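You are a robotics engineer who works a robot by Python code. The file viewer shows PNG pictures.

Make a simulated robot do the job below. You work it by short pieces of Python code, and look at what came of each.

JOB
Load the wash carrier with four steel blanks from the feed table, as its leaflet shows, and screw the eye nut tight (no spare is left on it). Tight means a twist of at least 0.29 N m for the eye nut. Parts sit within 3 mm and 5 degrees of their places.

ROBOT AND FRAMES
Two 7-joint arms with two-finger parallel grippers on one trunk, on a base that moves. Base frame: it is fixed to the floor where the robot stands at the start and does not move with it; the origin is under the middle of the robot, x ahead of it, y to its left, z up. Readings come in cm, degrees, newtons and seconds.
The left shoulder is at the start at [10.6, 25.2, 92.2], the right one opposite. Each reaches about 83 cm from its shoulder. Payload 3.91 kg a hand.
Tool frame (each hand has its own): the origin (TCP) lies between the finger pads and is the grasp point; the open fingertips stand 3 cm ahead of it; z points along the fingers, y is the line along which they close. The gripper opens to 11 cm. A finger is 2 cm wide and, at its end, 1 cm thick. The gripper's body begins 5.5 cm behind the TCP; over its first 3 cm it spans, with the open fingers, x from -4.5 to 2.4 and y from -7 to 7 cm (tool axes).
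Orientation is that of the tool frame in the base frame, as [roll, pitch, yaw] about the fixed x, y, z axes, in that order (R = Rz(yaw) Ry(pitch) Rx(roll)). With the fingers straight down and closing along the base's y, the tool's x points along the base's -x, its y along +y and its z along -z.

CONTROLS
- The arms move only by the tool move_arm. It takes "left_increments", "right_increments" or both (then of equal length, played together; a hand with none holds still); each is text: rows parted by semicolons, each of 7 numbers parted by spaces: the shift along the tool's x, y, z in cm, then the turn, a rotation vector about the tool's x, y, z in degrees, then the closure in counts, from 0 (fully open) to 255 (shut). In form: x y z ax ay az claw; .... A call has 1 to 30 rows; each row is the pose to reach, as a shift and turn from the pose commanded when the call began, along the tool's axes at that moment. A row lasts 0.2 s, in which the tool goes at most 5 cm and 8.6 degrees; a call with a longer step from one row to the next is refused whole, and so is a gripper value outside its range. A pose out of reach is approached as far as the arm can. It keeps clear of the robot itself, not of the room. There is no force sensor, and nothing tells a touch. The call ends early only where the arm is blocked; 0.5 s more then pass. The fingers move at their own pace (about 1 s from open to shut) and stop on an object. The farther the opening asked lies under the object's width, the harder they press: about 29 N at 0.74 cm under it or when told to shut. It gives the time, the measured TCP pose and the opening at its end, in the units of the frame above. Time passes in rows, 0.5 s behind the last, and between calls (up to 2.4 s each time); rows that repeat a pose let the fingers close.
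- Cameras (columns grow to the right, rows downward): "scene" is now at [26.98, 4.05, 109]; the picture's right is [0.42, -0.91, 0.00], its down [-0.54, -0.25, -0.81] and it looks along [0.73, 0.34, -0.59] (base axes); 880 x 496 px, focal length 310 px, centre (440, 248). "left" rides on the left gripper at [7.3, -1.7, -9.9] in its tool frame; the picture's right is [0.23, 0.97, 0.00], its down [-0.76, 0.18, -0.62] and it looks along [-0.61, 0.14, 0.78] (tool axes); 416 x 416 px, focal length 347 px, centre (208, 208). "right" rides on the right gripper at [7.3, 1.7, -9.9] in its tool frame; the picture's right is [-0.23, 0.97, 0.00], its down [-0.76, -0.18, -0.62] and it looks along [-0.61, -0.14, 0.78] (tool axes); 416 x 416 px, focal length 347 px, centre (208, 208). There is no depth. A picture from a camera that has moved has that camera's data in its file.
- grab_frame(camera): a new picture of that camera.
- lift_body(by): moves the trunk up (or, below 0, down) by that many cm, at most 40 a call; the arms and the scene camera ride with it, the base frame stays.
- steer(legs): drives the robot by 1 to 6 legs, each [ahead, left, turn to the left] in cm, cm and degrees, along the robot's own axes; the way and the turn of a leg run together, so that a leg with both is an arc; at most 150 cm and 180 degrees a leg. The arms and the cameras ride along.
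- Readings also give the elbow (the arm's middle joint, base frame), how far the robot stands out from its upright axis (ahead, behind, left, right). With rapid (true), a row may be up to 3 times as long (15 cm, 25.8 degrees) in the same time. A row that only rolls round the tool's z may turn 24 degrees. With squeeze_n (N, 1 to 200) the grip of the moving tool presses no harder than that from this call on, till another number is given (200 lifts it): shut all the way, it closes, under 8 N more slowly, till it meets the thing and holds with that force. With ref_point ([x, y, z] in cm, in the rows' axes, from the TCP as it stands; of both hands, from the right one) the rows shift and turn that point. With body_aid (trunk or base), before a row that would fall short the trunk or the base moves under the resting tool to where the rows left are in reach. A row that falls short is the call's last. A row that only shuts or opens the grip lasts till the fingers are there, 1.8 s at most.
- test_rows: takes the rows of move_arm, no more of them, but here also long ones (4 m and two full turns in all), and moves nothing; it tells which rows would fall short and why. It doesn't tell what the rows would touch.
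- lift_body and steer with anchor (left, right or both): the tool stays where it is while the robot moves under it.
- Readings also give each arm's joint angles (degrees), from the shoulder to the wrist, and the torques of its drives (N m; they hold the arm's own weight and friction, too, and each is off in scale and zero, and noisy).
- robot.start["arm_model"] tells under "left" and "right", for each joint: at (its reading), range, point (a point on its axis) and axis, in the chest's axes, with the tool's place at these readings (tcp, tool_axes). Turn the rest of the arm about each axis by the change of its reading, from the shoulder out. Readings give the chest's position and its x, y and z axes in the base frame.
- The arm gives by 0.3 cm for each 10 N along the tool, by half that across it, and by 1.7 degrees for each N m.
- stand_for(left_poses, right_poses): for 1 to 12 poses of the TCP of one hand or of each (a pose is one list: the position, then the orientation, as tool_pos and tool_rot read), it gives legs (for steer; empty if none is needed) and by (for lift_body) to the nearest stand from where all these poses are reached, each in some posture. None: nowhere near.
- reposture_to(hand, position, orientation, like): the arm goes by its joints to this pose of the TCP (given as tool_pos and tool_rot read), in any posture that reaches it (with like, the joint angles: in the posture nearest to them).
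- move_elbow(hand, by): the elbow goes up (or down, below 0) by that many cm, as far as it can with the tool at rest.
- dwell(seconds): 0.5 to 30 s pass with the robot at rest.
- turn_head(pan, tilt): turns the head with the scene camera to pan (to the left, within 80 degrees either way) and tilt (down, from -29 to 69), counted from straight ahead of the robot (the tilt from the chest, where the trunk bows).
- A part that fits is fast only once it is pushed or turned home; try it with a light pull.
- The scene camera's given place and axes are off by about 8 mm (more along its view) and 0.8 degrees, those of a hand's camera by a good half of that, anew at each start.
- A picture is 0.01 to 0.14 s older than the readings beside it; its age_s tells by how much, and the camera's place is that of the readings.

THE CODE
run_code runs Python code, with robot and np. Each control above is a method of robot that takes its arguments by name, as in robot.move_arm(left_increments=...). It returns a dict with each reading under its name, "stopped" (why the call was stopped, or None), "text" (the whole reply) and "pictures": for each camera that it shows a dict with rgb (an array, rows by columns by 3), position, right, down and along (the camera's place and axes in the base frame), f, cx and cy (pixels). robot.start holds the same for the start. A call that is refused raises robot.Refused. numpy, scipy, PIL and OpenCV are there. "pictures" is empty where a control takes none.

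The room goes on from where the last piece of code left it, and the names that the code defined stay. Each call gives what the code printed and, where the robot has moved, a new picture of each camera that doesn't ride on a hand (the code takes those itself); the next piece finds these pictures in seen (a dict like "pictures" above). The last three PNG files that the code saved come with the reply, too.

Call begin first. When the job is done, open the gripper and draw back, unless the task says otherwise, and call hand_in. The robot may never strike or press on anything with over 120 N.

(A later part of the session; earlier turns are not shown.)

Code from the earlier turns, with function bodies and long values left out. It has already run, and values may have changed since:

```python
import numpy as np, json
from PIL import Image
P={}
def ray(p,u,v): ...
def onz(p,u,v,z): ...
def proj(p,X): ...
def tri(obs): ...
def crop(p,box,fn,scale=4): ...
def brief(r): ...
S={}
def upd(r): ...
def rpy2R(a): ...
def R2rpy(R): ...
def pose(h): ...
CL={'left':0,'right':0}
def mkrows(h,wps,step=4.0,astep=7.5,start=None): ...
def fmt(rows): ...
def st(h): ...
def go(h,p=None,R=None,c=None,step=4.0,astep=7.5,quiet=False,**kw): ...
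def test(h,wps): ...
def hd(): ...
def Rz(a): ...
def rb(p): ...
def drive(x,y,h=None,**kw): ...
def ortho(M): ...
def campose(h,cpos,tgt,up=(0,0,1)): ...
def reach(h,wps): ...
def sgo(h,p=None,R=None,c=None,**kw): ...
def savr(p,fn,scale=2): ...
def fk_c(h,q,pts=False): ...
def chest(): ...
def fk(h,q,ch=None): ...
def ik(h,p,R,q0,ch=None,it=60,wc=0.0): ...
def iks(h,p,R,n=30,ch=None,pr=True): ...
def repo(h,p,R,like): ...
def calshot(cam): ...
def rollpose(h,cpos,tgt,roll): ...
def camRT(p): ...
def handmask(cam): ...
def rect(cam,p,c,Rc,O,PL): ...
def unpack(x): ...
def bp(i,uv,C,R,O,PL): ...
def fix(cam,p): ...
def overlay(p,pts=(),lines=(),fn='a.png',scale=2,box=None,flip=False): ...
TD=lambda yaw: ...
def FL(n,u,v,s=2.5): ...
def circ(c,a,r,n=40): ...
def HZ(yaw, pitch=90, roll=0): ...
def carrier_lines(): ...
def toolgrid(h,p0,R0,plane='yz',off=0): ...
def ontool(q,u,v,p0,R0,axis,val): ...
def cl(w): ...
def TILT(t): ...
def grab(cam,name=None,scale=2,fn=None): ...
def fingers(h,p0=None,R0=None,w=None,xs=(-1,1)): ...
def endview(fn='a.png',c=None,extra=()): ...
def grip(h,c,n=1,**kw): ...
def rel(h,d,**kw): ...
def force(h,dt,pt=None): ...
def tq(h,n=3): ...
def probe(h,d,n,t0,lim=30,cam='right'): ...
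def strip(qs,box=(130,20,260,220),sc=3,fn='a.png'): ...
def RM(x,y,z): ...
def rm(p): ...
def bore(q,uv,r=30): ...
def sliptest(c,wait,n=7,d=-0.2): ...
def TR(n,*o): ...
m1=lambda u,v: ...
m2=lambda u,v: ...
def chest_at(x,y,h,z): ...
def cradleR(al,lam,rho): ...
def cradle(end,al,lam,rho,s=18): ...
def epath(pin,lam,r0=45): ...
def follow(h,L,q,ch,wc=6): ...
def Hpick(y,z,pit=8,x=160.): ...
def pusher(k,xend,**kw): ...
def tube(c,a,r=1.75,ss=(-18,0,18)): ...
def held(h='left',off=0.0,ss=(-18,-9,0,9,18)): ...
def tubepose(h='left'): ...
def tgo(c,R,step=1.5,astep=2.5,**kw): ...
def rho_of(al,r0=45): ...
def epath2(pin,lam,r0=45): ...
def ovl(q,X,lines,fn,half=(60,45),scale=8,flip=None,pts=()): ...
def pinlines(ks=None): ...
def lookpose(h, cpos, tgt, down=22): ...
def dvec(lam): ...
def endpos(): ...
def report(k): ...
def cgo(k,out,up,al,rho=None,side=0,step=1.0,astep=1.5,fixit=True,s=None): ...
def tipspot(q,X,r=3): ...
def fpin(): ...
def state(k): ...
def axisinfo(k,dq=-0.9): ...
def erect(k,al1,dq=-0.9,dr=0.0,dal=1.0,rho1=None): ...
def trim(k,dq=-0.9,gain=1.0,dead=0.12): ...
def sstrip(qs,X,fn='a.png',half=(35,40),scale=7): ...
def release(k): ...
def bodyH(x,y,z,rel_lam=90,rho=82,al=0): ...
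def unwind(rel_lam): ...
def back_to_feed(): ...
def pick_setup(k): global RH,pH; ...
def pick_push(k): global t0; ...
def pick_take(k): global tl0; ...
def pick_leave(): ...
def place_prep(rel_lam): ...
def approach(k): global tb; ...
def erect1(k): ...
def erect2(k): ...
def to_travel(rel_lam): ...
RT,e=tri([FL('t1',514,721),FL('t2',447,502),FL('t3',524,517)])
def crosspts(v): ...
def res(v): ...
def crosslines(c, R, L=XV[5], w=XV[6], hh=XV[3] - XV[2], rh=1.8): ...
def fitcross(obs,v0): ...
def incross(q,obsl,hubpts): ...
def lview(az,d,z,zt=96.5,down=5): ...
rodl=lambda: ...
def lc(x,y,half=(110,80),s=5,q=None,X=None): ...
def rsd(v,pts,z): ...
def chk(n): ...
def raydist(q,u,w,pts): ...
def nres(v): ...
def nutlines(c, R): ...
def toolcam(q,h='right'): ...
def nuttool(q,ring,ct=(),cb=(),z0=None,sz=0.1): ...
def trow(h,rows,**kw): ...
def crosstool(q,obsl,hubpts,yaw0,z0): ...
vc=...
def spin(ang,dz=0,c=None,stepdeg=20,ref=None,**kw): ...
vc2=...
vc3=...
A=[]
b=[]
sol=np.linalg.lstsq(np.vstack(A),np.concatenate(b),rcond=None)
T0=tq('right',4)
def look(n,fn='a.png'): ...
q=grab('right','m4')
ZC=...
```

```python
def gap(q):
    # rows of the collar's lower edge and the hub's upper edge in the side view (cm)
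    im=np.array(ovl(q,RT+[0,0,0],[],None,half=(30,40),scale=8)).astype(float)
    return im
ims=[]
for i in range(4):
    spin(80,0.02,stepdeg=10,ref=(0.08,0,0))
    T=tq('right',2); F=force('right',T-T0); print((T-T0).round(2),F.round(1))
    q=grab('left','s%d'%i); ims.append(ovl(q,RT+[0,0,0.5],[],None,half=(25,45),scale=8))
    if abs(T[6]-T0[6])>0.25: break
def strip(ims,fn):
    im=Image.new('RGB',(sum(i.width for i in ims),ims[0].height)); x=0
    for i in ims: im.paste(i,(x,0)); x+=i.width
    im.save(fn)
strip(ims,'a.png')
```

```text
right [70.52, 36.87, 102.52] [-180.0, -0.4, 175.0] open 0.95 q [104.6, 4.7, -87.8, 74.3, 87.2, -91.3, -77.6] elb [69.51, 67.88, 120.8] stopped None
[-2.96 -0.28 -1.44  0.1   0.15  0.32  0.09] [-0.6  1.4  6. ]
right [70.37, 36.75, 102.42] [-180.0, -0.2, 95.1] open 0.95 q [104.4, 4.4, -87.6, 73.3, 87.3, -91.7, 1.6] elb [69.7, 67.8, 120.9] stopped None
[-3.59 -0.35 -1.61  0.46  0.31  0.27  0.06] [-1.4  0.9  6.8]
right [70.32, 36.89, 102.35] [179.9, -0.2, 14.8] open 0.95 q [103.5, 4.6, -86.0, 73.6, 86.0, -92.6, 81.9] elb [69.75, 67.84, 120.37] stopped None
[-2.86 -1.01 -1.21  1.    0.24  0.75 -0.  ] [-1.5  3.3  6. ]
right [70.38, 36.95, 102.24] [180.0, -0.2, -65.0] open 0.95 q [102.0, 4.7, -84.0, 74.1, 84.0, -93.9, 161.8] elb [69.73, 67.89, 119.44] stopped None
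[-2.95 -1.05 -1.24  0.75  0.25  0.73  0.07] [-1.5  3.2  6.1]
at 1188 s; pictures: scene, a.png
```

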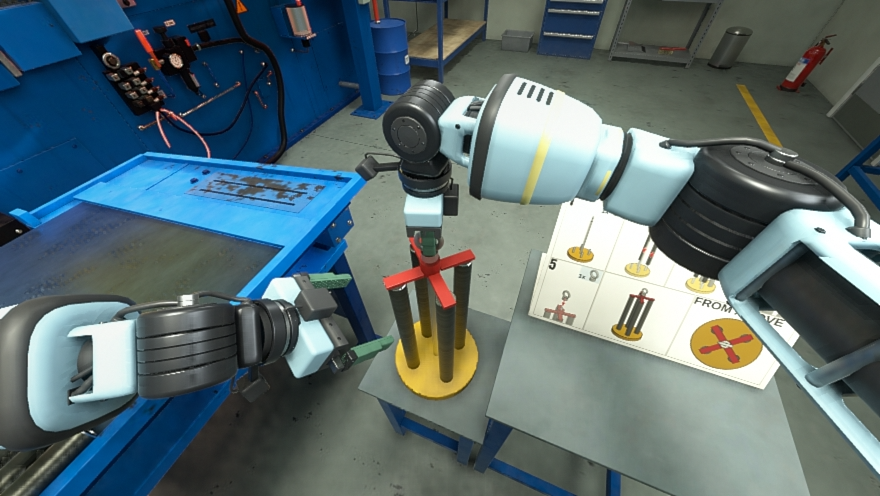

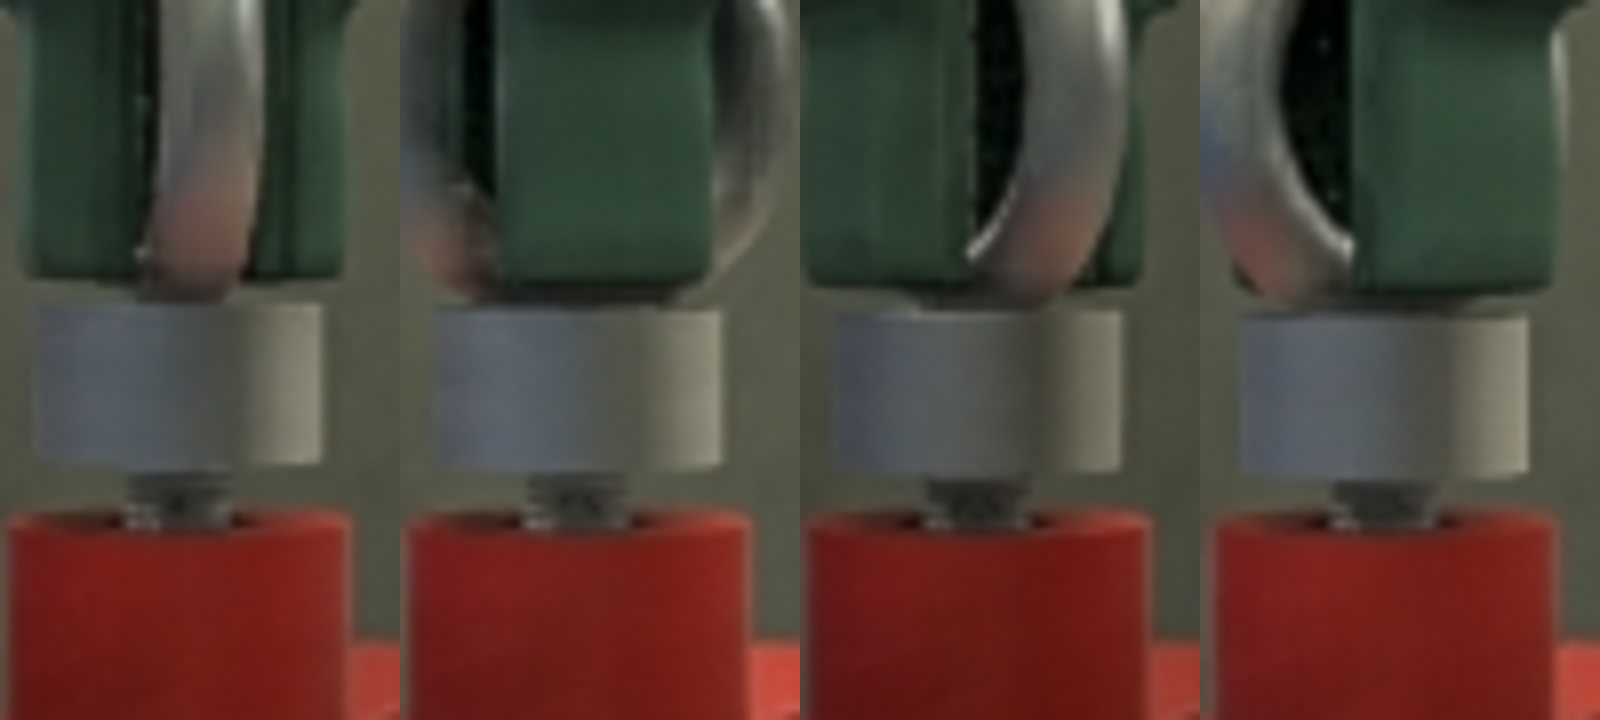

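```python
trow('right',[[0,0,-0.25,0,0,0,255],[0,0,-0.5,0,0,0,255]])
T=tq('right',2); print('pull',force('right',T-T0).round(1))
q=grab('left','s4'); ims=[ovl(q,RT+[0,0,0.5],[],None,half=(35,45),scale=8)]
trow('right',[[0,0,0.24,0,0,0,255]])
T=tq('right',2); print('rest',force('right',T-T0).round(1))
grip('right',cl(6.6))
q=grab('left','s5'); ims.append(ovl(q,RT+[0,0,0.5],[],None,half=(35,45),scale=8))
p0,R0=pose('right'); d=R0.T@np.array([-0.02,0.03,0])+[0.08,0,0]
trow('right',[[d[0],d[1],0,0,0,0,CL['right']]])
spin(-180)
q=grab('left','s6'); ims.append(ovl(q,RT+[0,0,0.5],[],None,half=(35,45),scale=8))
strip(ims,'a.png'); q=grab('right','m5'); savr(q,'b.png',2.5)
```

```text
right [70.38, 36.94, 102.24] [-179.9, -0.1, -65.1] open 0.95 q [102.1, 4.8, -83.9, 74.3, 84.0, -94.1, 162.1] elb [69.56, 68.06, 119.62] stopped None
pull [-0.3  4.2 -5.5]
right [70.38, 36.95, 102.24] [-179.9, -0.2, -65.1] open 0.95 q [101.9, 4.7, -83.9, 74.1, 84.0, -94.0, 161.9] elb [69.62, 67.44, 119.29] stopped None
rest [-0.7  5.2 -0.4]
right [70.47, 36.97, 102.42] [180.0, -0.1, -65.0] open 6.69 q [102.0, 4.6, -83.9, 74.0, 83.9, -94.1, 161.8] elb [69.63, 67.66, 119.82] stopped None
right [70.47, 36.97, 102.41] [180.0, -0.1, -65.0] open 6.69 q [102.0, 4.6, -83.9, 74.0, 83.9, -94.1, 161.8] elb [69.83, 67.77, 119.43] stopped None
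right [70.51, 36.96, 102.37] [179.9, 0.1, 114.8] open 6.69 q [103.7, 4.7, -86.7, 73.9, 86.4, -92.0, -17.9] elb [69.67, 67.79, 120.39] stopped None
at 1195 s; pictures: scene, a.png, b.png
```

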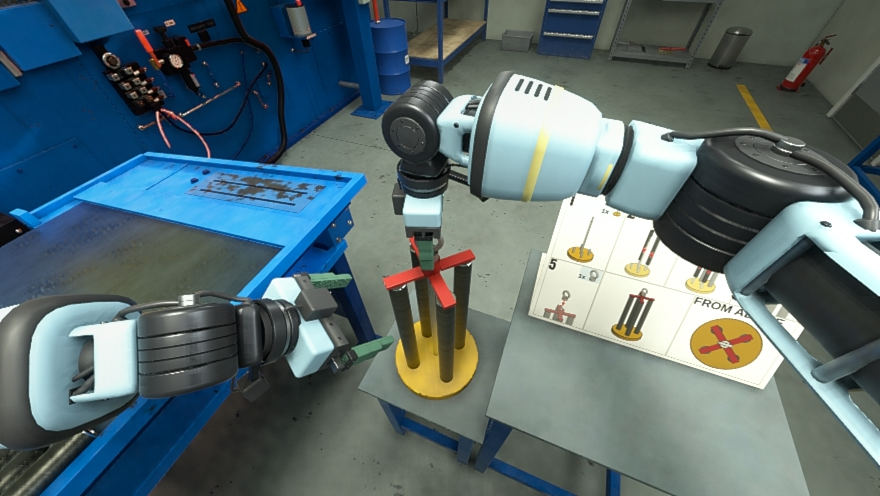

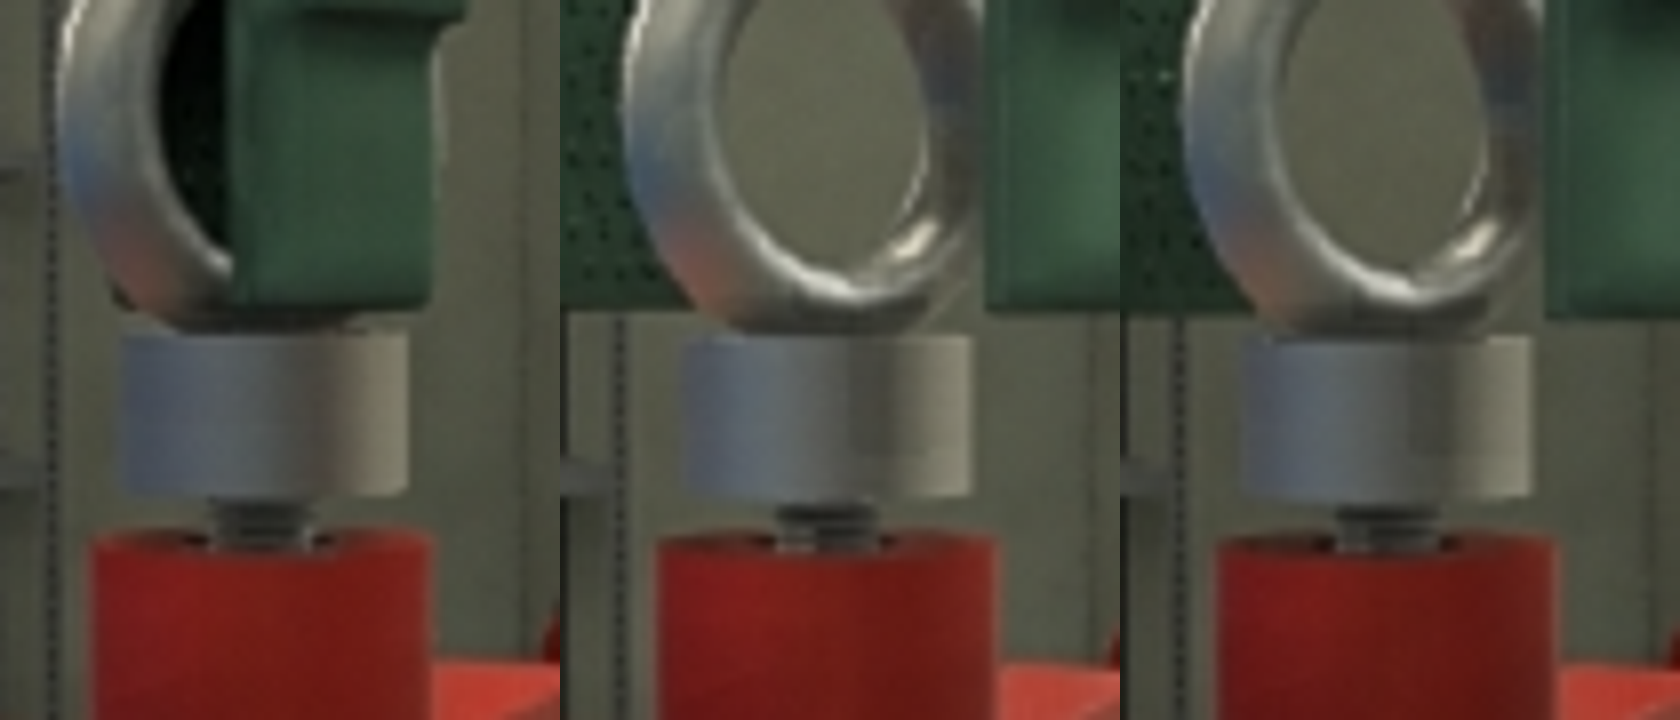

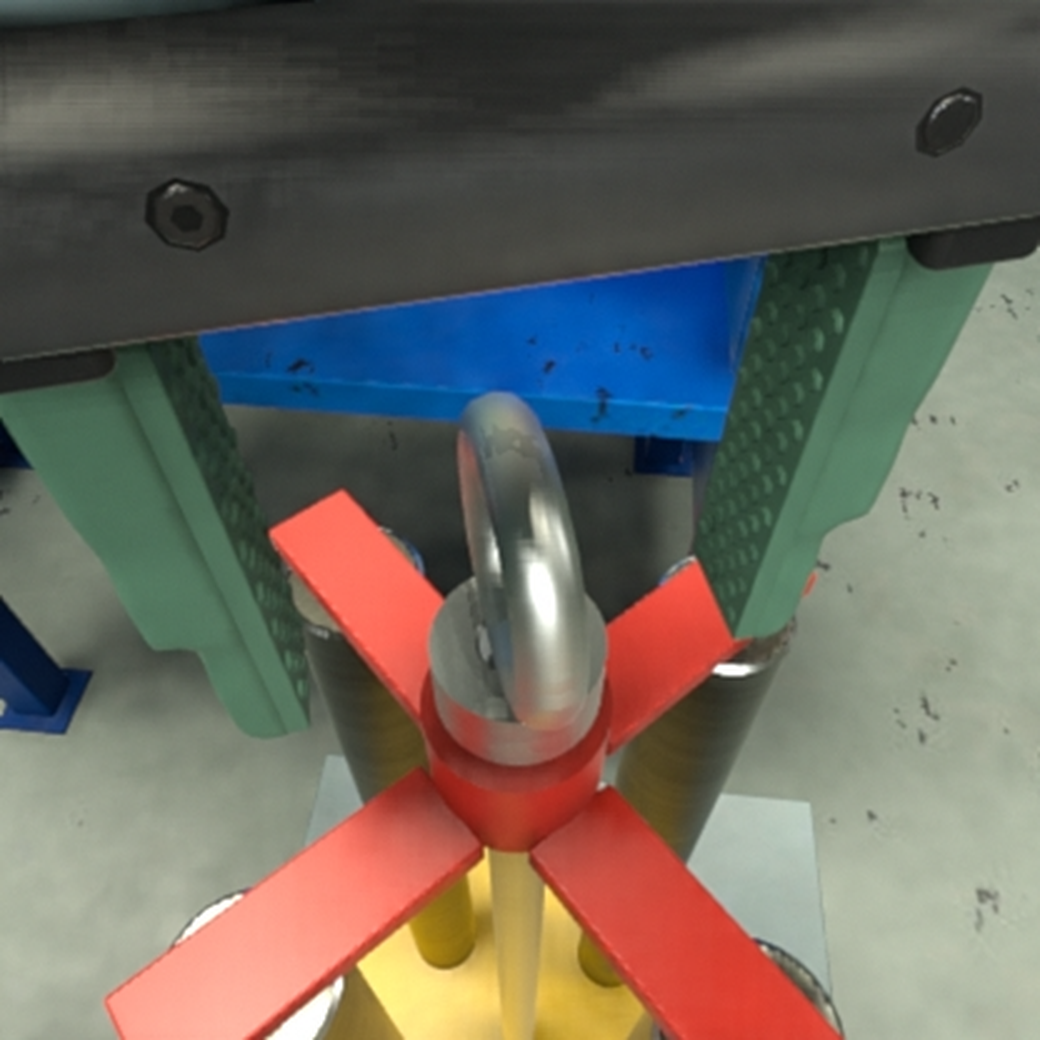

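```python
TOT=320
def close():
    trow('right',[[0,0,0,0,0,0,cl(w)] for w in (4.5,2.5,1.6,1.1)]+[[0,0,0,0,0,0,255]]*3)
def back(a=180):
    grip('right',cl(6.6)); spin(-a)
def stroke(total,step,lim=0.2,n=2):
    global TOT
    done=0
    while done<total-1e-6:
        a=min(step,total-done)
        spin(a,0.175*a/360,stepdeg=min(10,max(a/3,1))); done+=a; TOT+=a
        T=tq('right',n); F=force('right',T-T0); print('  tot',TOT,'t7',round(T[6]-T0[6],3),'F',F.round(1),'open',S['right_opening'])
        if abs(T[6]-T0[6])>lim: return done,True
    return done,False
ims=[]
for i in range(3):
    close()
    d,t=stroke(180,45)
    q=grab('left','s%d'%(7+i)); ims.append(ovl(q,RT+[0,0,0.5],[],None,half=(35,45),scale=8))
    if t: break
    back()
strip(ims,'a.png')
```

```text
right [70.47, 36.97, 102.26] [-179.9, 0.0, 115.0] open 0.97 q [103.7, 4.7, -86.8, 73.9, 86.4, -92.0, -18.0] elb [69.67, 67.79, 120.39] stopped None
right [70.45, 36.96, 102.24] [179.9, 0.0, 69.8] open 0.97 q [104.4, 4.7, -87.3, 74.0, 87.0, -91.6, 27.2] elb [69.65, 67.83, 120.38] stopped None
  tot 365 t7 -0.113 F [-0.2 -0.3  1.3] open 0.97
right [70.44, 36.98, 102.22] [180.0, 0.1, 24.7] open 0.97 q [103.7, 4.7, -86.4, 74.0, 86.1, -92.3, 72.2] elb [69.24, 67.74, 120.12] stopped None
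  tot 410 t7 -0.113 F [-0.4 -0.2  1.2] open 0.97
right [70.37, 36.89, 102.36] [179.9, 0.1, -19.9] open 0.97 q [102.9, 4.7, -85.3, 74.0, 85.0, -93.1, 116.9] elb [69.71, 67.87, 119.87] stopped None
  tot 455 t7 -0.078 F [-0.1  0.1  1. ] open 0.97
right [70.39, 36.9, 102.34] [179.9, 0.1, -65.1] open 0.97 q [101.9, 4.6, -84.0, 74.0, 83.8, -94.1, 161.9] elb [69.55, 67.6, 119.41] stopped None
  tot 500 t7 -0.088 F [ 0.3  0.5 -3.8] open 0.97
right [70.4, 36.92, 102.36] [179.9, -0.2, -65.1] open 6.67 q [102.7, 4.9, -84.9, 74.4, 84.8, -93.2, 162.1] elb [69.7, 67.9, 119.59] stopped None
right [70.28, 36.87, 102.2] [179.8, 0.2, 115.0] open 6.67 q [104.5, 5.0, -87.3, 74.3, 87.2, -91.6, -18.0] elb [69.66, 67.9, 120.52] stopped None
right [70.28, 36.85, 102.19] [-179.9, 0.2, 115.0] open 0.95 q [104.5, 5.0, -87.3, 74.4, 87.0, -91.5, -17.8] elb [69.58, 67.83, 120.72] stopped None
right [70.33, 36.85, 102.17] [180.0, 0.1, 69.8] open 0.95 q [103.9, 4.9, -86.6, 74.5, 86.2, -92.0, 27.4] elb [69.52, 67.84, 120.0] stopped None
  tot 545 t7 -0.078 F [ 0.2 -0.  -1.4] open 0.95
right [70.29, 36.88, 102.22] [-180.0, 0.2, 24.9] open 0.95 q [103.7, 4.8, -86.9, 74.3, 86.2, -91.9, 72.3] elb [69.63, 67.77, 120.39] stopped None
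  tot 590 t7 -0.058 F [ 0.6  0.3 -3.8] open 0.95
right [70.29, 36.84, 102.2] [179.9, 0.3, -20.1] open 0.95 q [103.4, 4.7, -86.0, 74.3, 85.5, -92.6, 117.3] elb [69.49, 67.62, 120.37] stopped None
  tot 635 t7 -0.108 F [ 0.6  0.3 -3.9] open 0.95
right [70.48, 36.77, 102.07] [180.0, 0.2, -65.0] open 0.95 q [102.4, 4.5, -84.8, 73.9, 84.4, -93.6, 162.0] elb [69.62, 67.63, 119.66] stopped None
  tot 680 t7 0.052 F [ 0.9 -3.  -4.9] open 0.95
right [70.33, 37.0, 102.22] [179.9, -0.1, -65.2] open 6.68 q [102.3, 4.8, -84.6, 74.0, 84.5, -93.4, 161.9] elb [69.67, 68.12, 119.62] stopped None
right [70.46, 36.92, 102.21] [179.9, 0.4, 114.7] open 6.68 q [104.1, 4.9, -87.0, 74.2, 86.8, -91.6, -17.8] elb [69.56, 67.41, 120.63] stopped None
right [70.43, 36.91, 102.21] [-180.0, 0.3, 115.0] open 0.99 q [104.1, 4.9, -87.0, 74.4, 86.6, -91.6, -17.8] elb [69.56, 67.41, 120.63] stopped None
right [70.44, 36.9, 102.19] [-179.9, 0.3, 70.0] open 0.99 q [104.4, 4.9, -87.7, 74.3, 87.0, -91.2, 27.2] elb [69.75, 67.64, 120.63] stopped None
  tot 725 t7 -0.108 F [-0.1 -0.3  1.3] open 0.99
right [70.45, 36.89, 102.17] [-180.0, 0.3, 24.6] open 0.99 q [103.4, 4.8, -86.5, 74.2, 85.8, -92.1, 72.4] elb [69.65, 67.85, 120.03] stopped None
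  tot 770 t7 -0.088 F [ 0.  -0.  -1.6] open 0.99
right [70.41, 36.85, 102.06] [179.8, 0.3, -20.1] open 0.99 q [103.1, 4.7, -85.6, 74.3, 85.1, -92.9, 117.3] elb [69.72, 67.8, 119.76] stopped None
  tot 815 t7 -0.098 F [ 0.7  0.6 -4.1] open 0.99
right [70.4, 36.84, 102.04] [179.9, 0.2, -65.2] open 0.99 q [102.1, 4.5, -84.4, 73.9, 84.0, -93.9, 162.0] elb [69.63, 67.49, 119.35] stopped None
  tot 860 t7 -0.098 F [ 0.   0.1 -1.1] open 0.99
right [70.41, 36.92, 102.19] [-180.0, -0.5, -65.1] open 6.64 q [102.0, 4.9, -84.1, 74.2, 84.1, -93.5, 162.0] elb [69.61, 67.62, 119.52] stopped None
right [70.38, 36.95, 102.1] [-180.0, 0.6, 115.2] open 6.64 q [103.6, 5.0, -86.9, 74.3, 86.4, -91.4, -18.2] elb [69.54, 67.81, 120.4] stopped None
at 1243 s; pictures: scene, a.png
```

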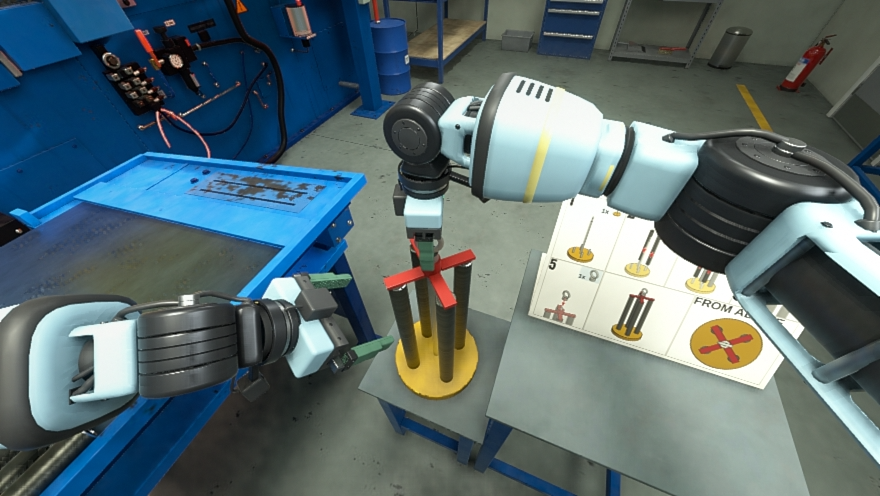

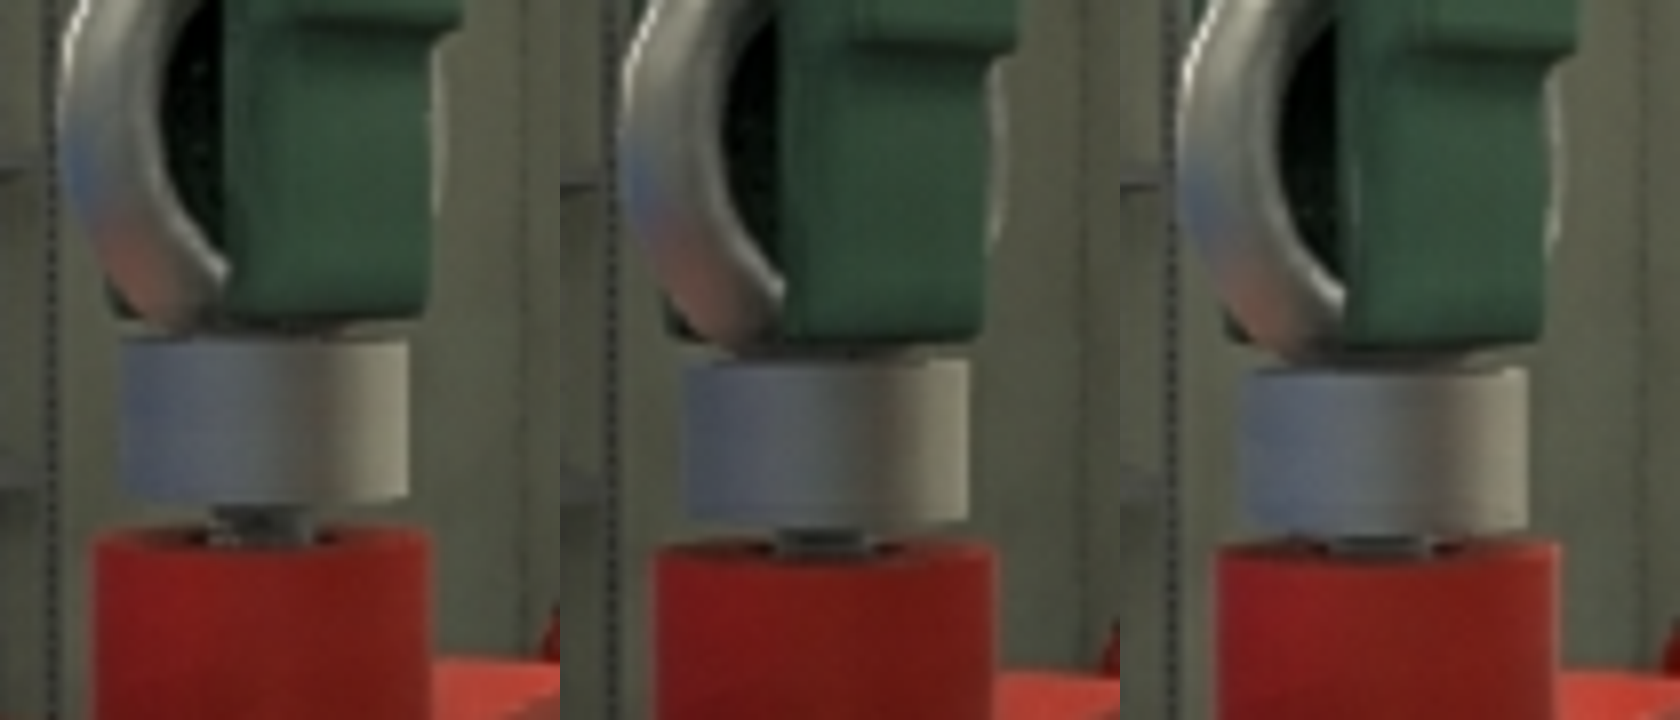

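```python
p0,R0=pose('right')
go('right',np.array([70.45,36.93,102.1]),TD(295.0))
ims=[]
close()
d,t=stroke(180,30)
q=grab('left','s10'); ims.append(ovl(q,RT+[0,0,0.5],[],None,half=(35,45),scale=8))
if not t:
    back(); close()
    d,t=stroke(180,15)
    q=grab('left','s11'); ims.append(ovl(q,RT+[0,0,0.5],[],None,half=(35,45),scale=8))
strip(ims,'a.png'); print(d,t)
```

```text
right [70.49, 36.8, 102.15] [-179.8, -0.3, 114.9] open 6.64 q [105.0, 4.4, -88.6, 73.8, 87.7, -91.0, -17.7] elb [69.55, 67.45, 120.65] stopped None
right [70.4, 36.9, 102.14] [-179.9, -0.4, 114.8] open 0.96 q [105.0, 4.5, -88.5, 73.8, 87.7, -91.1, -17.7] elb [69.65, 67.48, 120.93] stopped None
right [70.39, 36.9, 102.12] [-179.8, -0.4, 84.8] open 0.96 q [104.0, 4.5, -87.1, 73.8, 86.6, -92.2, 12.4] elb [69.91, 67.73, 120.42] stopped None
  tot 890 t7 0.022 F [-2.6 -3.4  1.3] open 0.96
right [70.38, 36.91, 102.11] [-179.9, -0.3, 54.5] open 0.96 q [103.8, 4.5, -86.9, 73.7, 86.5, -92.2, 42.4] elb [69.58, 67.92, 120.26] stopped None
  tot 920 t7 0.003 F [-2.5 -2.8  1.3] open 0.96
right [70.37, 36.92, 102.09] [-179.9, -0.2, 24.7] open 0.96 q [103.3, 4.6, -86.4, 73.7, 86.0, -92.4, 72.1] elb [69.6, 67.18, 120.19] stopped None
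  tot 950 t7 0.017 F [-2.7 -2.9  1.1] open 0.96
right [70.37, 36.82, 102.12] [-180.0, -0.1, -5.6] open 0.96 q [103.5, 4.7, -86.0, 74.1, 85.8, -92.7, 102.6] elb [69.52, 67.53, 119.69] stopped None
  tot 980 t7 0.053 F [-2.4 -2.9 -0.1] open 0.96
right [70.37, 36.83, 102.11] [180.0, -0.1, -35.2] open 0.96 q [103.1, 4.7, -85.7, 74.1, 85.4, -92.8, 132.2] elb [69.58, 67.54, 119.57] stopped None
  tot 1010 t7 0.027 F [-2.7 -2.4  1.3] open 0.96
right [70.38, 36.83, 102.09] [-179.9, -0.1, -65.4] open 0.96 q [102.9, 4.7, -85.4, 74.2, 85.1, -93.0, 162.4] elb [69.67, 67.53, 119.83] stopped None
  tot 1040 t7 0.118 F [-2.7 -2.2  1. ] open 0.96
right [70.61, 36.87, 102.16] [-180.0, 0.3, -65.4] open 6.63 q [103.0, 4.5, -85.4, 74.0, 85.0, -93.3, 162.5] elb [69.69, 67.61, 119.65] stopped None
right [70.63, 36.86, 102.13] [-179.6, -0.3, 115.0] open 6.63 q [104.9, 4.6, -88.3, 74.2, 87.3, -91.2, -17.6] elb [69.74, 67.42, 120.69] stopped None
right [70.56, 36.82, 102.13] [-179.9, -0.4, 114.6] open 0.96 q [104.8, 4.5, -88.2, 73.9, 87.4, -91.3, -17.4] elb [69.74, 67.42, 120.69] stopped None
right [70.51, 36.88, 102.13] [-179.9, -0.3, 99.9] open 0.96 q [104.4, 4.5, -87.5, 73.8, 86.9, -91.8, -2.7] elb [69.73, 67.78, 120.3] stopped None
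  tot 1055 t7 0.062 F [-2.6 -3.1  1.3] open 0.96
right [70.49, 36.88, 102.12] [-179.9, -0.3, 84.8] open 0.96 q [104.8, 4.5, -88.0, 73.8, 87.4, -91.5, 12.3] elb [69.83, 67.86, 120.65] stopped None
  tot 1070 t7 -0.122 F [-3.  -2.9  1.3] open 0.96
right [70.48, 36.89, 102.11] [-180.0, -0.3, 69.8] open 0.96 q [104.3, 4.5, -87.2, 73.7, 86.8, -92.0, 27.2] elb [69.67, 67.57, 120.48] stopped None
  tot 1085 t7 0.037 F [-2.6 -2.8  1.5] open 0.96
right [70.46, 36.9, 102.1] [-179.9, -0.4, 54.9] open 0.96 q [104.2, 4.5, -87.5, 73.6, 87.0, -91.7, 42.0] elb [69.81, 67.6, 120.47] stopped None
  tot 1100 t7 -0.132 F [-3.  -3.2  1.3] open 0.96
right [70.23, 36.85, 102.08] [-179.8, -0.2, 39.8] open 0.96 q [103.7, 4.6, -86.7, 73.7, 86.3, -92.3, 57.1] elb [69.95, 67.58, 120.12] stopped None
  tot 1115 t7 -0.003 F [-4.7 -4.8  1.2] open 0.96
right [70.22, 36.87, 102.07] [-179.9, -0.2, 24.8] open 0.96 q [104.0, 4.6, -87.2, 73.6, 86.8, -91.9, 72.0] elb [69.7, 67.85, 120.2] stopped None
  tot 1130 t7 -0.048 F [-2.9 -3.1  1.3] open 0.96
right [70.21, 36.88, 102.06] [-179.9, -0.2, 10.0] open 0.96 q [103.5, 4.6, -86.4, 73.8, 86.1, -92.4, 86.9] elb [69.61, 67.68, 119.9] stopped None
  tot 1145 t7 0.052 F [-4.7 -2.1  1.9] open 0.96
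right [70.21, 36.9, 102.05] [-179.9, -0.1, -5.1] open 0.96 q [102.9, 4.6, -85.6, 73.7, 85.3, -92.9, 101.9] elb [69.58, 67.63, 119.51] stopped None
  tot 1160 t7 0.092 F [-3.   0.3  1.5] open 0.96
right [70.32, 36.92, 102.07] [179.9, 0.0, -20.3] open 0.96 q [103.3, 4.7, -86.1, 73.9, 85.7, -92.5, 117.2] elb [69.6, 67.46, 119.91] stopped None
  tot 1175 t7 0.072 F [-3.  -0.4  1.6] open 0.96
right [70.33, 36.93, 102.06] [-180.0, -0.1, -35.3] open 0.96 q [102.7, 4.7, -85.2, 74.0, 84.9, -93.1, 132.2] elb [69.55, 67.68, 119.53] stopped None
  tot 1190 t7 0.068 F [-2.7  0.6  1.5] open 0.96
right [70.34, 36.94, 102.05] [179.9, 0.0, -50.1] open 0.96 q [103.1, 4.7, -85.8, 74.1, 85.4, -92.7, 147.0] elb [69.83, 67.81, 119.72] stopped None
  tot 1205 t7 0.068 F [-3.  -0.   1.7] open 0.96
right [70.35, 36.95, 102.05] [-180.0, -0.1, -65.2] open 0.96 q [102.5, 4.7, -84.9, 74.1, 84.6, -93.3, 162.1] elb [69.77, 67.75, 119.64] stopped None
  tot 1220 t7 0.078 F [-2.7  0.6  3.1] open 0.96
180 False
at 1286 s; pictures: scene, a.png
```

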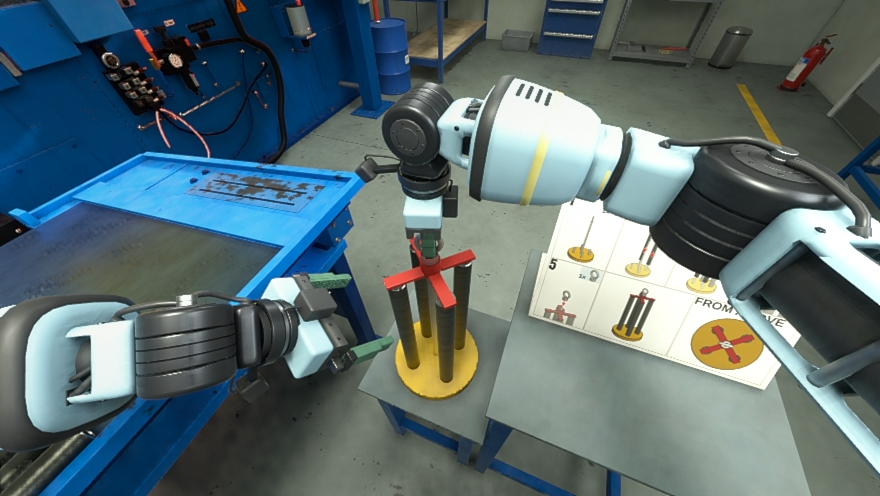

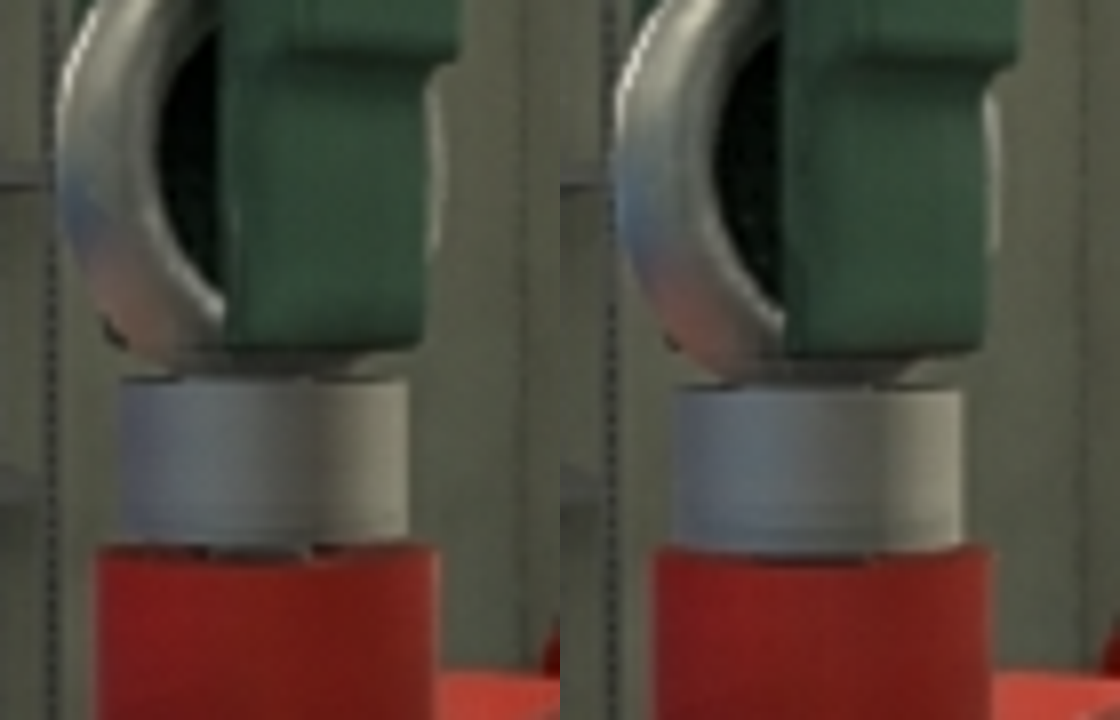

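```python
grip('right',cl(6.6)); rel('right',[-0.05,0,-0.15]); spin(-180); close()
d,t=stroke(180,10,lim=0.2)
q=grab('left','s12'); ovl(q,RT+[0,0,0.5],[],'a.png',half=(45,45),scale=8); print(d,t)
```

```text
right [70.42, 36.84, 101.98] [-180.0, 0.0, -65.2] open 6.6 q [102.5, 4.5, -85.0, 74.0, 84.5, -93.4, 162.1] elb [69.83, 67.34, 119.74] stopped None
right [70.35, 36.82, 101.83] [-179.9, 0.3, -65.2] open 6.6 q [102.4, 4.5, -85.0, 73.9, 84.5, -93.4, 162.1] elb [69.62, 67.53, 119.57] stopped None
right [70.33, 36.83, 101.84] [-179.8, -0.4, 114.7] open 6.6 q [103.8, 4.5, -87.5, 73.8, 86.4, -91.6, -17.7] elb [69.78, 67.81, 120.11] stopped None
right [70.32, 36.83, 101.82] [-179.9, -0.4, 114.8] open 0.97 q [103.7, 4.5, -87.5, 73.7, 86.4, -91.6, -17.8] elb [69.78, 67.81, 120.11] stopped None
right [70.32, 36.83, 101.81] [-179.9, -0.2, 105.1] open 0.97 q [104.7, 4.6, -88.4, 73.8, 87.5, -91.1, -8.0] elb [69.79, 67.62, 120.47] stopped None
  tot 1230 t7 0.018 F [-0.2 -0.2  1.2] open 0.97
right [70.32, 36.82, 101.81] [-179.9, -0.3, 95.0] open 0.97 q [104.4, 4.5, -87.9, 73.7, 87.1, -91.4, 2.1] elb [69.77, 67.86, 120.27] stopped None
  tot 1240 t7 0.047 F [-1.   2.2  2.4] open 0.97
right [70.32, 36.82, 101.8] [-179.9, -0.2, 84.8] open 0.97 q [104.0, 4.5, -87.4, 73.7, 86.6, -91.8, 12.1] elb [69.62, 67.66, 120.17] stopped None
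  tot 1250 t7 -0.108 F [-1.4  2.6  1.8] open 0.97
right [70.32, 36.82, 101.8] [-179.9, -0.3, 74.6] open 0.97 q [104.1, 4.5, -87.9, 73.7, 87.0, -91.4, 22.4] elb [69.66, 67.65, 120.56] stopped None
  tot 1260 t7 0.068 F [-0.4 -0.4  1.4] open 0.97
right [70.32, 36.83, 101.79] [-179.9, -0.3, 64.5] open 0.97 q [103.7, 4.5, -87.3, 73.7, 86.5, -91.8, 32.3] elb [69.91, 67.4, 120.15] stopped None
  tot 1270 t7 -0.043 F [-0.6 -0.5  1.3] open 0.97
right [70.32, 36.83, 101.79] [-179.9, -0.3, 54.9] open 0.97 q [103.4, 4.5, -86.8, 73.6, 86.1, -92.1, 41.9] elb [69.7, 67.92, 119.73] stopped None
  tot 1280 t7 -0.088 F [-0.8 -0.7  1.2] open 0.97
right [70.32, 36.83, 101.78] [-179.9, -0.2, 45.0] open 0.97 q [103.6, 4.5, -87.5, 73.5, 86.7, -91.5, 51.7] elb [69.46, 67.73, 120.11] stopped None
  tot 1290 t7 -0.003 F [-0.6 -0.3  1.5] open 0.97
right [70.32, 36.83, 101.78] [-179.9, -0.2, 35.1] open 0.97 q [103.2, 4.6, -87.0, 73.6, 86.2, -91.9, 61.7] elb [69.59, 67.58, 120.05] stopped None
  tot 1300 t7 0.007 F [-0.5 -0.5  1.1] open 0.97
right [70.34, 36.87, 101.82] [-180.0, -0.2, 24.6] open 0.97 q [102.9, 4.5, -86.4, 73.5, 85.7, -92.2, 72.1] elb [69.67, 67.71, 119.93] stopped None
  tot 1310 t7 0.007 F [-1.  -0.8  1. ] open 0.97
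right [70.34, 36.87, 101.82] [-179.8, -0.1, 14.6] open 0.97 q [103.8, 4.6, -87.2, 73.8, 86.6, -91.7, 82.4] elb [69.51, 67.78, 119.85] stopped None
  tot 1320 t7 -0.013 F [-0.8 -0.6  1.2] open 0.97
right [70.34, 36.87, 101.81] [-179.9, -0.2, 4.6] open 0.97 q [103.5, 4.6, -86.7, 73.9, 86.1, -92.1, 92.3] elb [69.63, 67.94, 120.05] stopped None
  tot 1330 t7 0.053 F [-0.4 -0.1  1.1] open 0.97
right [70.34, 36.87, 101.81] [-179.9, -0.1, -5.4] open 0.97 q [103.1, 4.6, -86.2, 73.9, 85.6, -92.4, 102.4] elb [69.83, 67.78, 119.57] stopped None
  tot 1340 t7 -0.003 F [-0.7 -0.5  1.2] open 0.97
right [70.34, 36.86, 101.8] [-180.0, -0.1, -15.0] open 0.97 q [102.7, 4.6, -85.6, 73.9, 85.1, -92.8, 112.0] elb [69.68, 67.55, 119.66] stopped None
  tot 1350 t7 0.022 F [-0.7 -0.4  1.1] open 0.97
right [70.35, 36.86, 101.8] [-180.0, -0.1, -24.9] open 0.97 q [103.1, 4.6, -86.1, 73.9, 85.5, -92.4, 121.8] elb [69.3, 67.61, 119.8] stopped None
  tot 1360 t7 0.022 F [-0.5 -0.2  0.9] open 0.97
right [70.35, 36.86, 101.79] [-180.0, -0.1, -35.0] open 0.97 q [102.7, 4.6, -85.6, 73.9, 85.0, -92.8, 131.9] elb [69.56, 67.96, 119.6] stopped None
  tot 1370 t7 -0.008 F [-0.5 -0.1  0.8] open 0.97
right [70.34, 36.86, 101.79] [-180.0, -0.1, -45.3] open 0.97 q [103.0, 4.6, -86.1, 73.9, 85.4, -92.4, 142.4] elb [69.6, 67.7, 119.91] stopped None
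  tot 1380 t7 0.062 F [-0.4 -0.3  1. ] open 0.97
right [70.34, 36.86, 101.78] [180.0, 0.0, -55.0] open 0.97 q [102.7, 4.6, -85.6, 74.0, 84.9, -92.8, 151.9] elb [69.71, 67.61, 119.79] stopped None
  tot 1390 t7 0.003 F [-0.   0.2 -1.7] open 0.97
right [70.34, 36.86, 101.78] [180.0, 0.0, -65.6] open 0.97 q [102.3, 4.6, -85.0, 74.0, 84.4, -93.2, 162.4] elb [69.67, 67.77, 119.41] stopped None
  tot 1400 t7 -0.058 F [ 0.5  1.  -4.1] open 0.97
180 False
at 1326 s; pictures: scene, a.png
```

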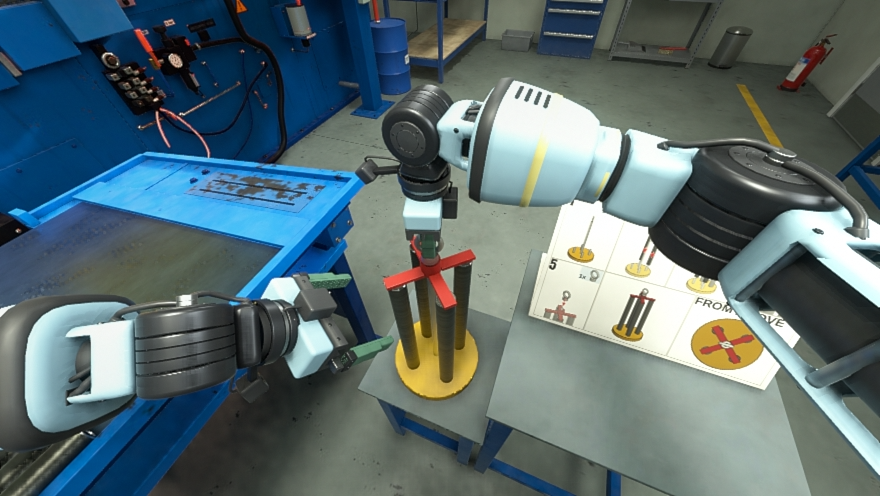

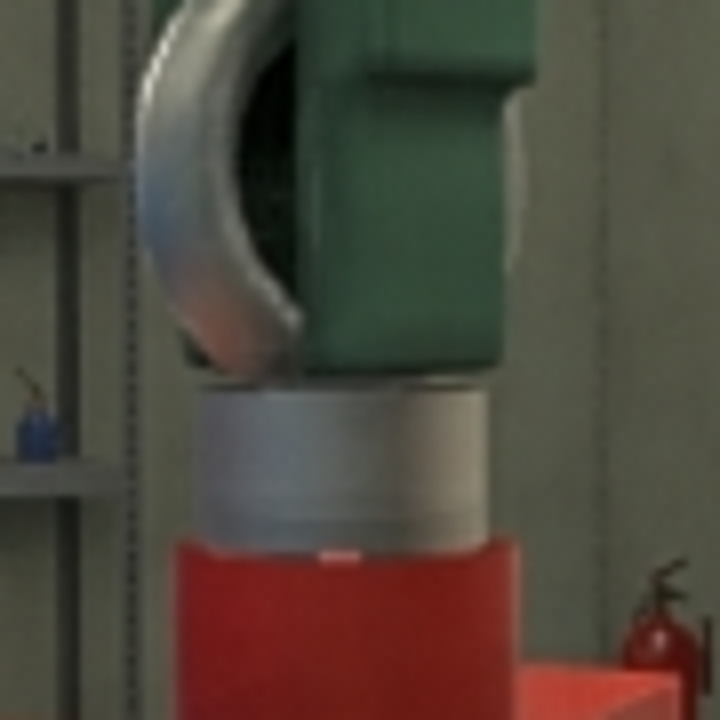

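```python
back(); close()
d,t=stroke(180,10,lim=0.2)
q=grab('left','s13'); ovl(q,RT+[0,0,0.5],[],'a.png',half=(45,45),scale=8); print(d,t)
```

```text
right [70.41, 36.82, 101.79] [179.9, 0.1, -65.6] open 6.64 q [102.4, 4.6, -85.0, 74.2, 84.3, -93.3, 162.6] elb [69.67, 67.77, 119.41] stopped None
right [70.39, 36.84, 101.75] [-179.7, -0.3, 115.0] open 6.64 q [104.6, 4.5, -88.8, 73.9, 87.4, -90.8, -17.8] elb [69.61, 67.7, 120.7] stopped None
right [70.36, 36.82, 101.76] [-179.8, -0.3, 114.9] open 0.96 q [104.6, 4.5, -88.7, 73.7, 87.5, -90.9, -17.9] elb [69.61, 67.7, 120.7] stopped None
right [70.36, 36.81, 101.76] [-179.9, -0.4, 104.8] open 0.96 q [104.3, 4.4, -88.2, 73.5, 87.1, -91.3, -7.8] elb [69.77, 67.73, 120.64] stopped None
  tot 1410 t7 0.062 F [-0.5 -0.7  1.2] open 0.96
right [70.38, 36.89, 101.78] [-180.0, -0.3, 94.6] open 0.96 q [103.9, 4.4, -87.7, 73.6, 86.7, -91.6, 2.3] elb [69.68, 67.87, 120.2] stopped None
  tot 1420 t7 0.072 F [-0.2 -0.1  1.5] open 0.96
right [70.38, 36.89, 101.78] [-179.9, -0.4, 84.6] open 0.96 q [103.6, 4.4, -87.2, 73.5, 86.3, -92.0, 12.2] elb [69.71, 67.38, 120.15] stopped None
  tot 1430 t7 -0.148 F [-1.  -1.1  1.2] open 0.96
right [70.38, 36.89, 101.77] [-179.8, -0.4, 75.1] open 0.96 q [104.0, 4.4, -87.9, 73.4, 87.0, -91.5, 21.7] elb [69.83, 67.79, 120.35] stopped None
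  tot 1440 t7 -0.043 F [-0.8 -0.7  1.5] open 0.96
right [70.38, 36.9, 101.77] [-179.8, -0.5, 65.2] open 0.96 q [103.6, 4.4, -87.4, 73.5, 86.5, -91.8, 31.5] elb [69.6, 67.7, 120.28] stopped None
  tot 1450 t7 0.212 F [-0.6 -0.8  1.4] open 0.96
50 True
at 1342 s; pictures: scene, a.png
```

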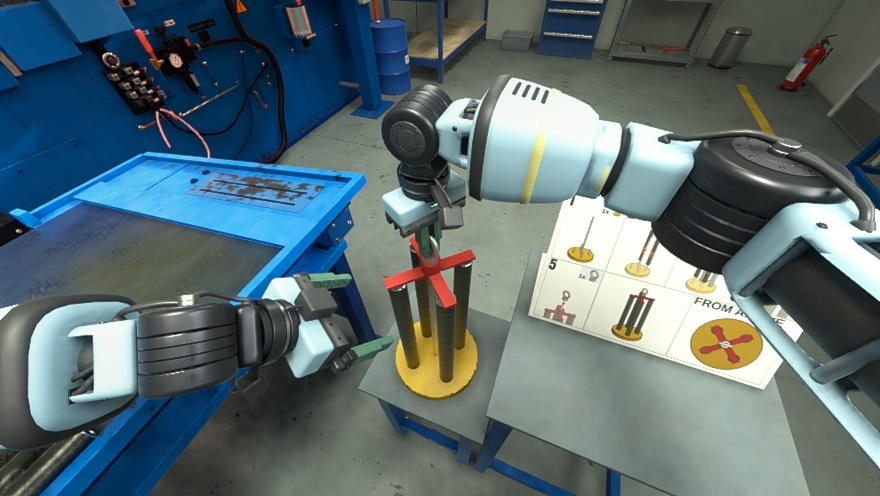

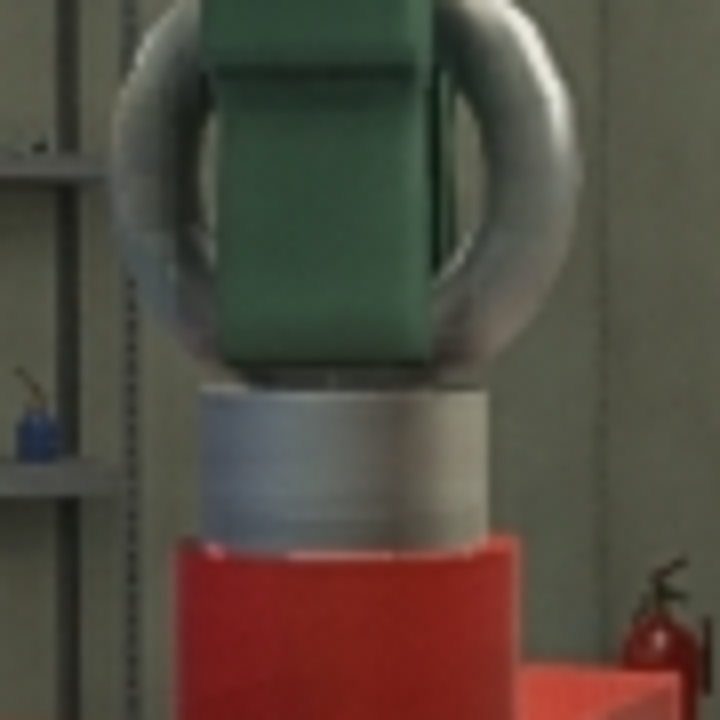

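```python
d,t=stroke(60,4,lim=0.55,n=3)
q=grab('left','s14'); ovl(q,RT+[0,0,0.5],[],'a.png',half=(45,45),scale=8); print(d,t)
q=grab('right','m6'); savr(q,'b.png',2.5)
```

```text
right [70.38, 36.9, 101.77] [-180.0, -0.3, 61.3] open 0.96 q [103.5, 4.5, -87.2, 73.5, 86.3, -91.9, 35.5] elb [69.6, 67.7, 120.28] stopped None
  tot 1454 t7 0.332 F [-0.4 -0.3  1.5] open 0.96
right [70.38, 36.9, 101.77] [-179.8, -0.2, 57.5] open 0.96 q [103.3, 4.5, -87.0, 73.6, 86.1, -92.0, 39.3] elb [69.73, 67.83, 120.17] stopped None
  tot 1458 t7 0.499 F [-0.5 -0.5  1.4] open 0.96
right [70.38, 36.9, 101.77] [-179.9, -0.2, 53.3] open 0.96 q [103.2, 4.5, -86.7, 73.7, 85.9, -92.1, 43.4] elb [69.66, 67.41, 120.24] stopped None
  tot 1462 t7 0.382 F [-0.7 -0.8  1.2] open 0.96
right [70.38, 36.9, 101.77] [-179.9, -0.1, 49.5] open 0.96 q [104.3, 4.7, -87.9, 73.9, 87.1, -91.2, 47.6] elb [69.41, 67.69, 120.57] stopped None
  tot 1466 t7 0.536 F [-0.4 -0.5  1.6] open 0.96
right [70.38, 36.9, 101.77] [-180.0, -0.1, 45.8] open 1.0 q [104.1, 4.7, -87.7, 73.9, 86.9, -91.4, 51.1] elb [69.54, 67.66, 120.24] stopped None
  tot 1470 t7 0.609 F [-0.1 -0.1  1.6] open 1.0
20 True
at 1353 s; pictures: scene, a.png, b.png
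```

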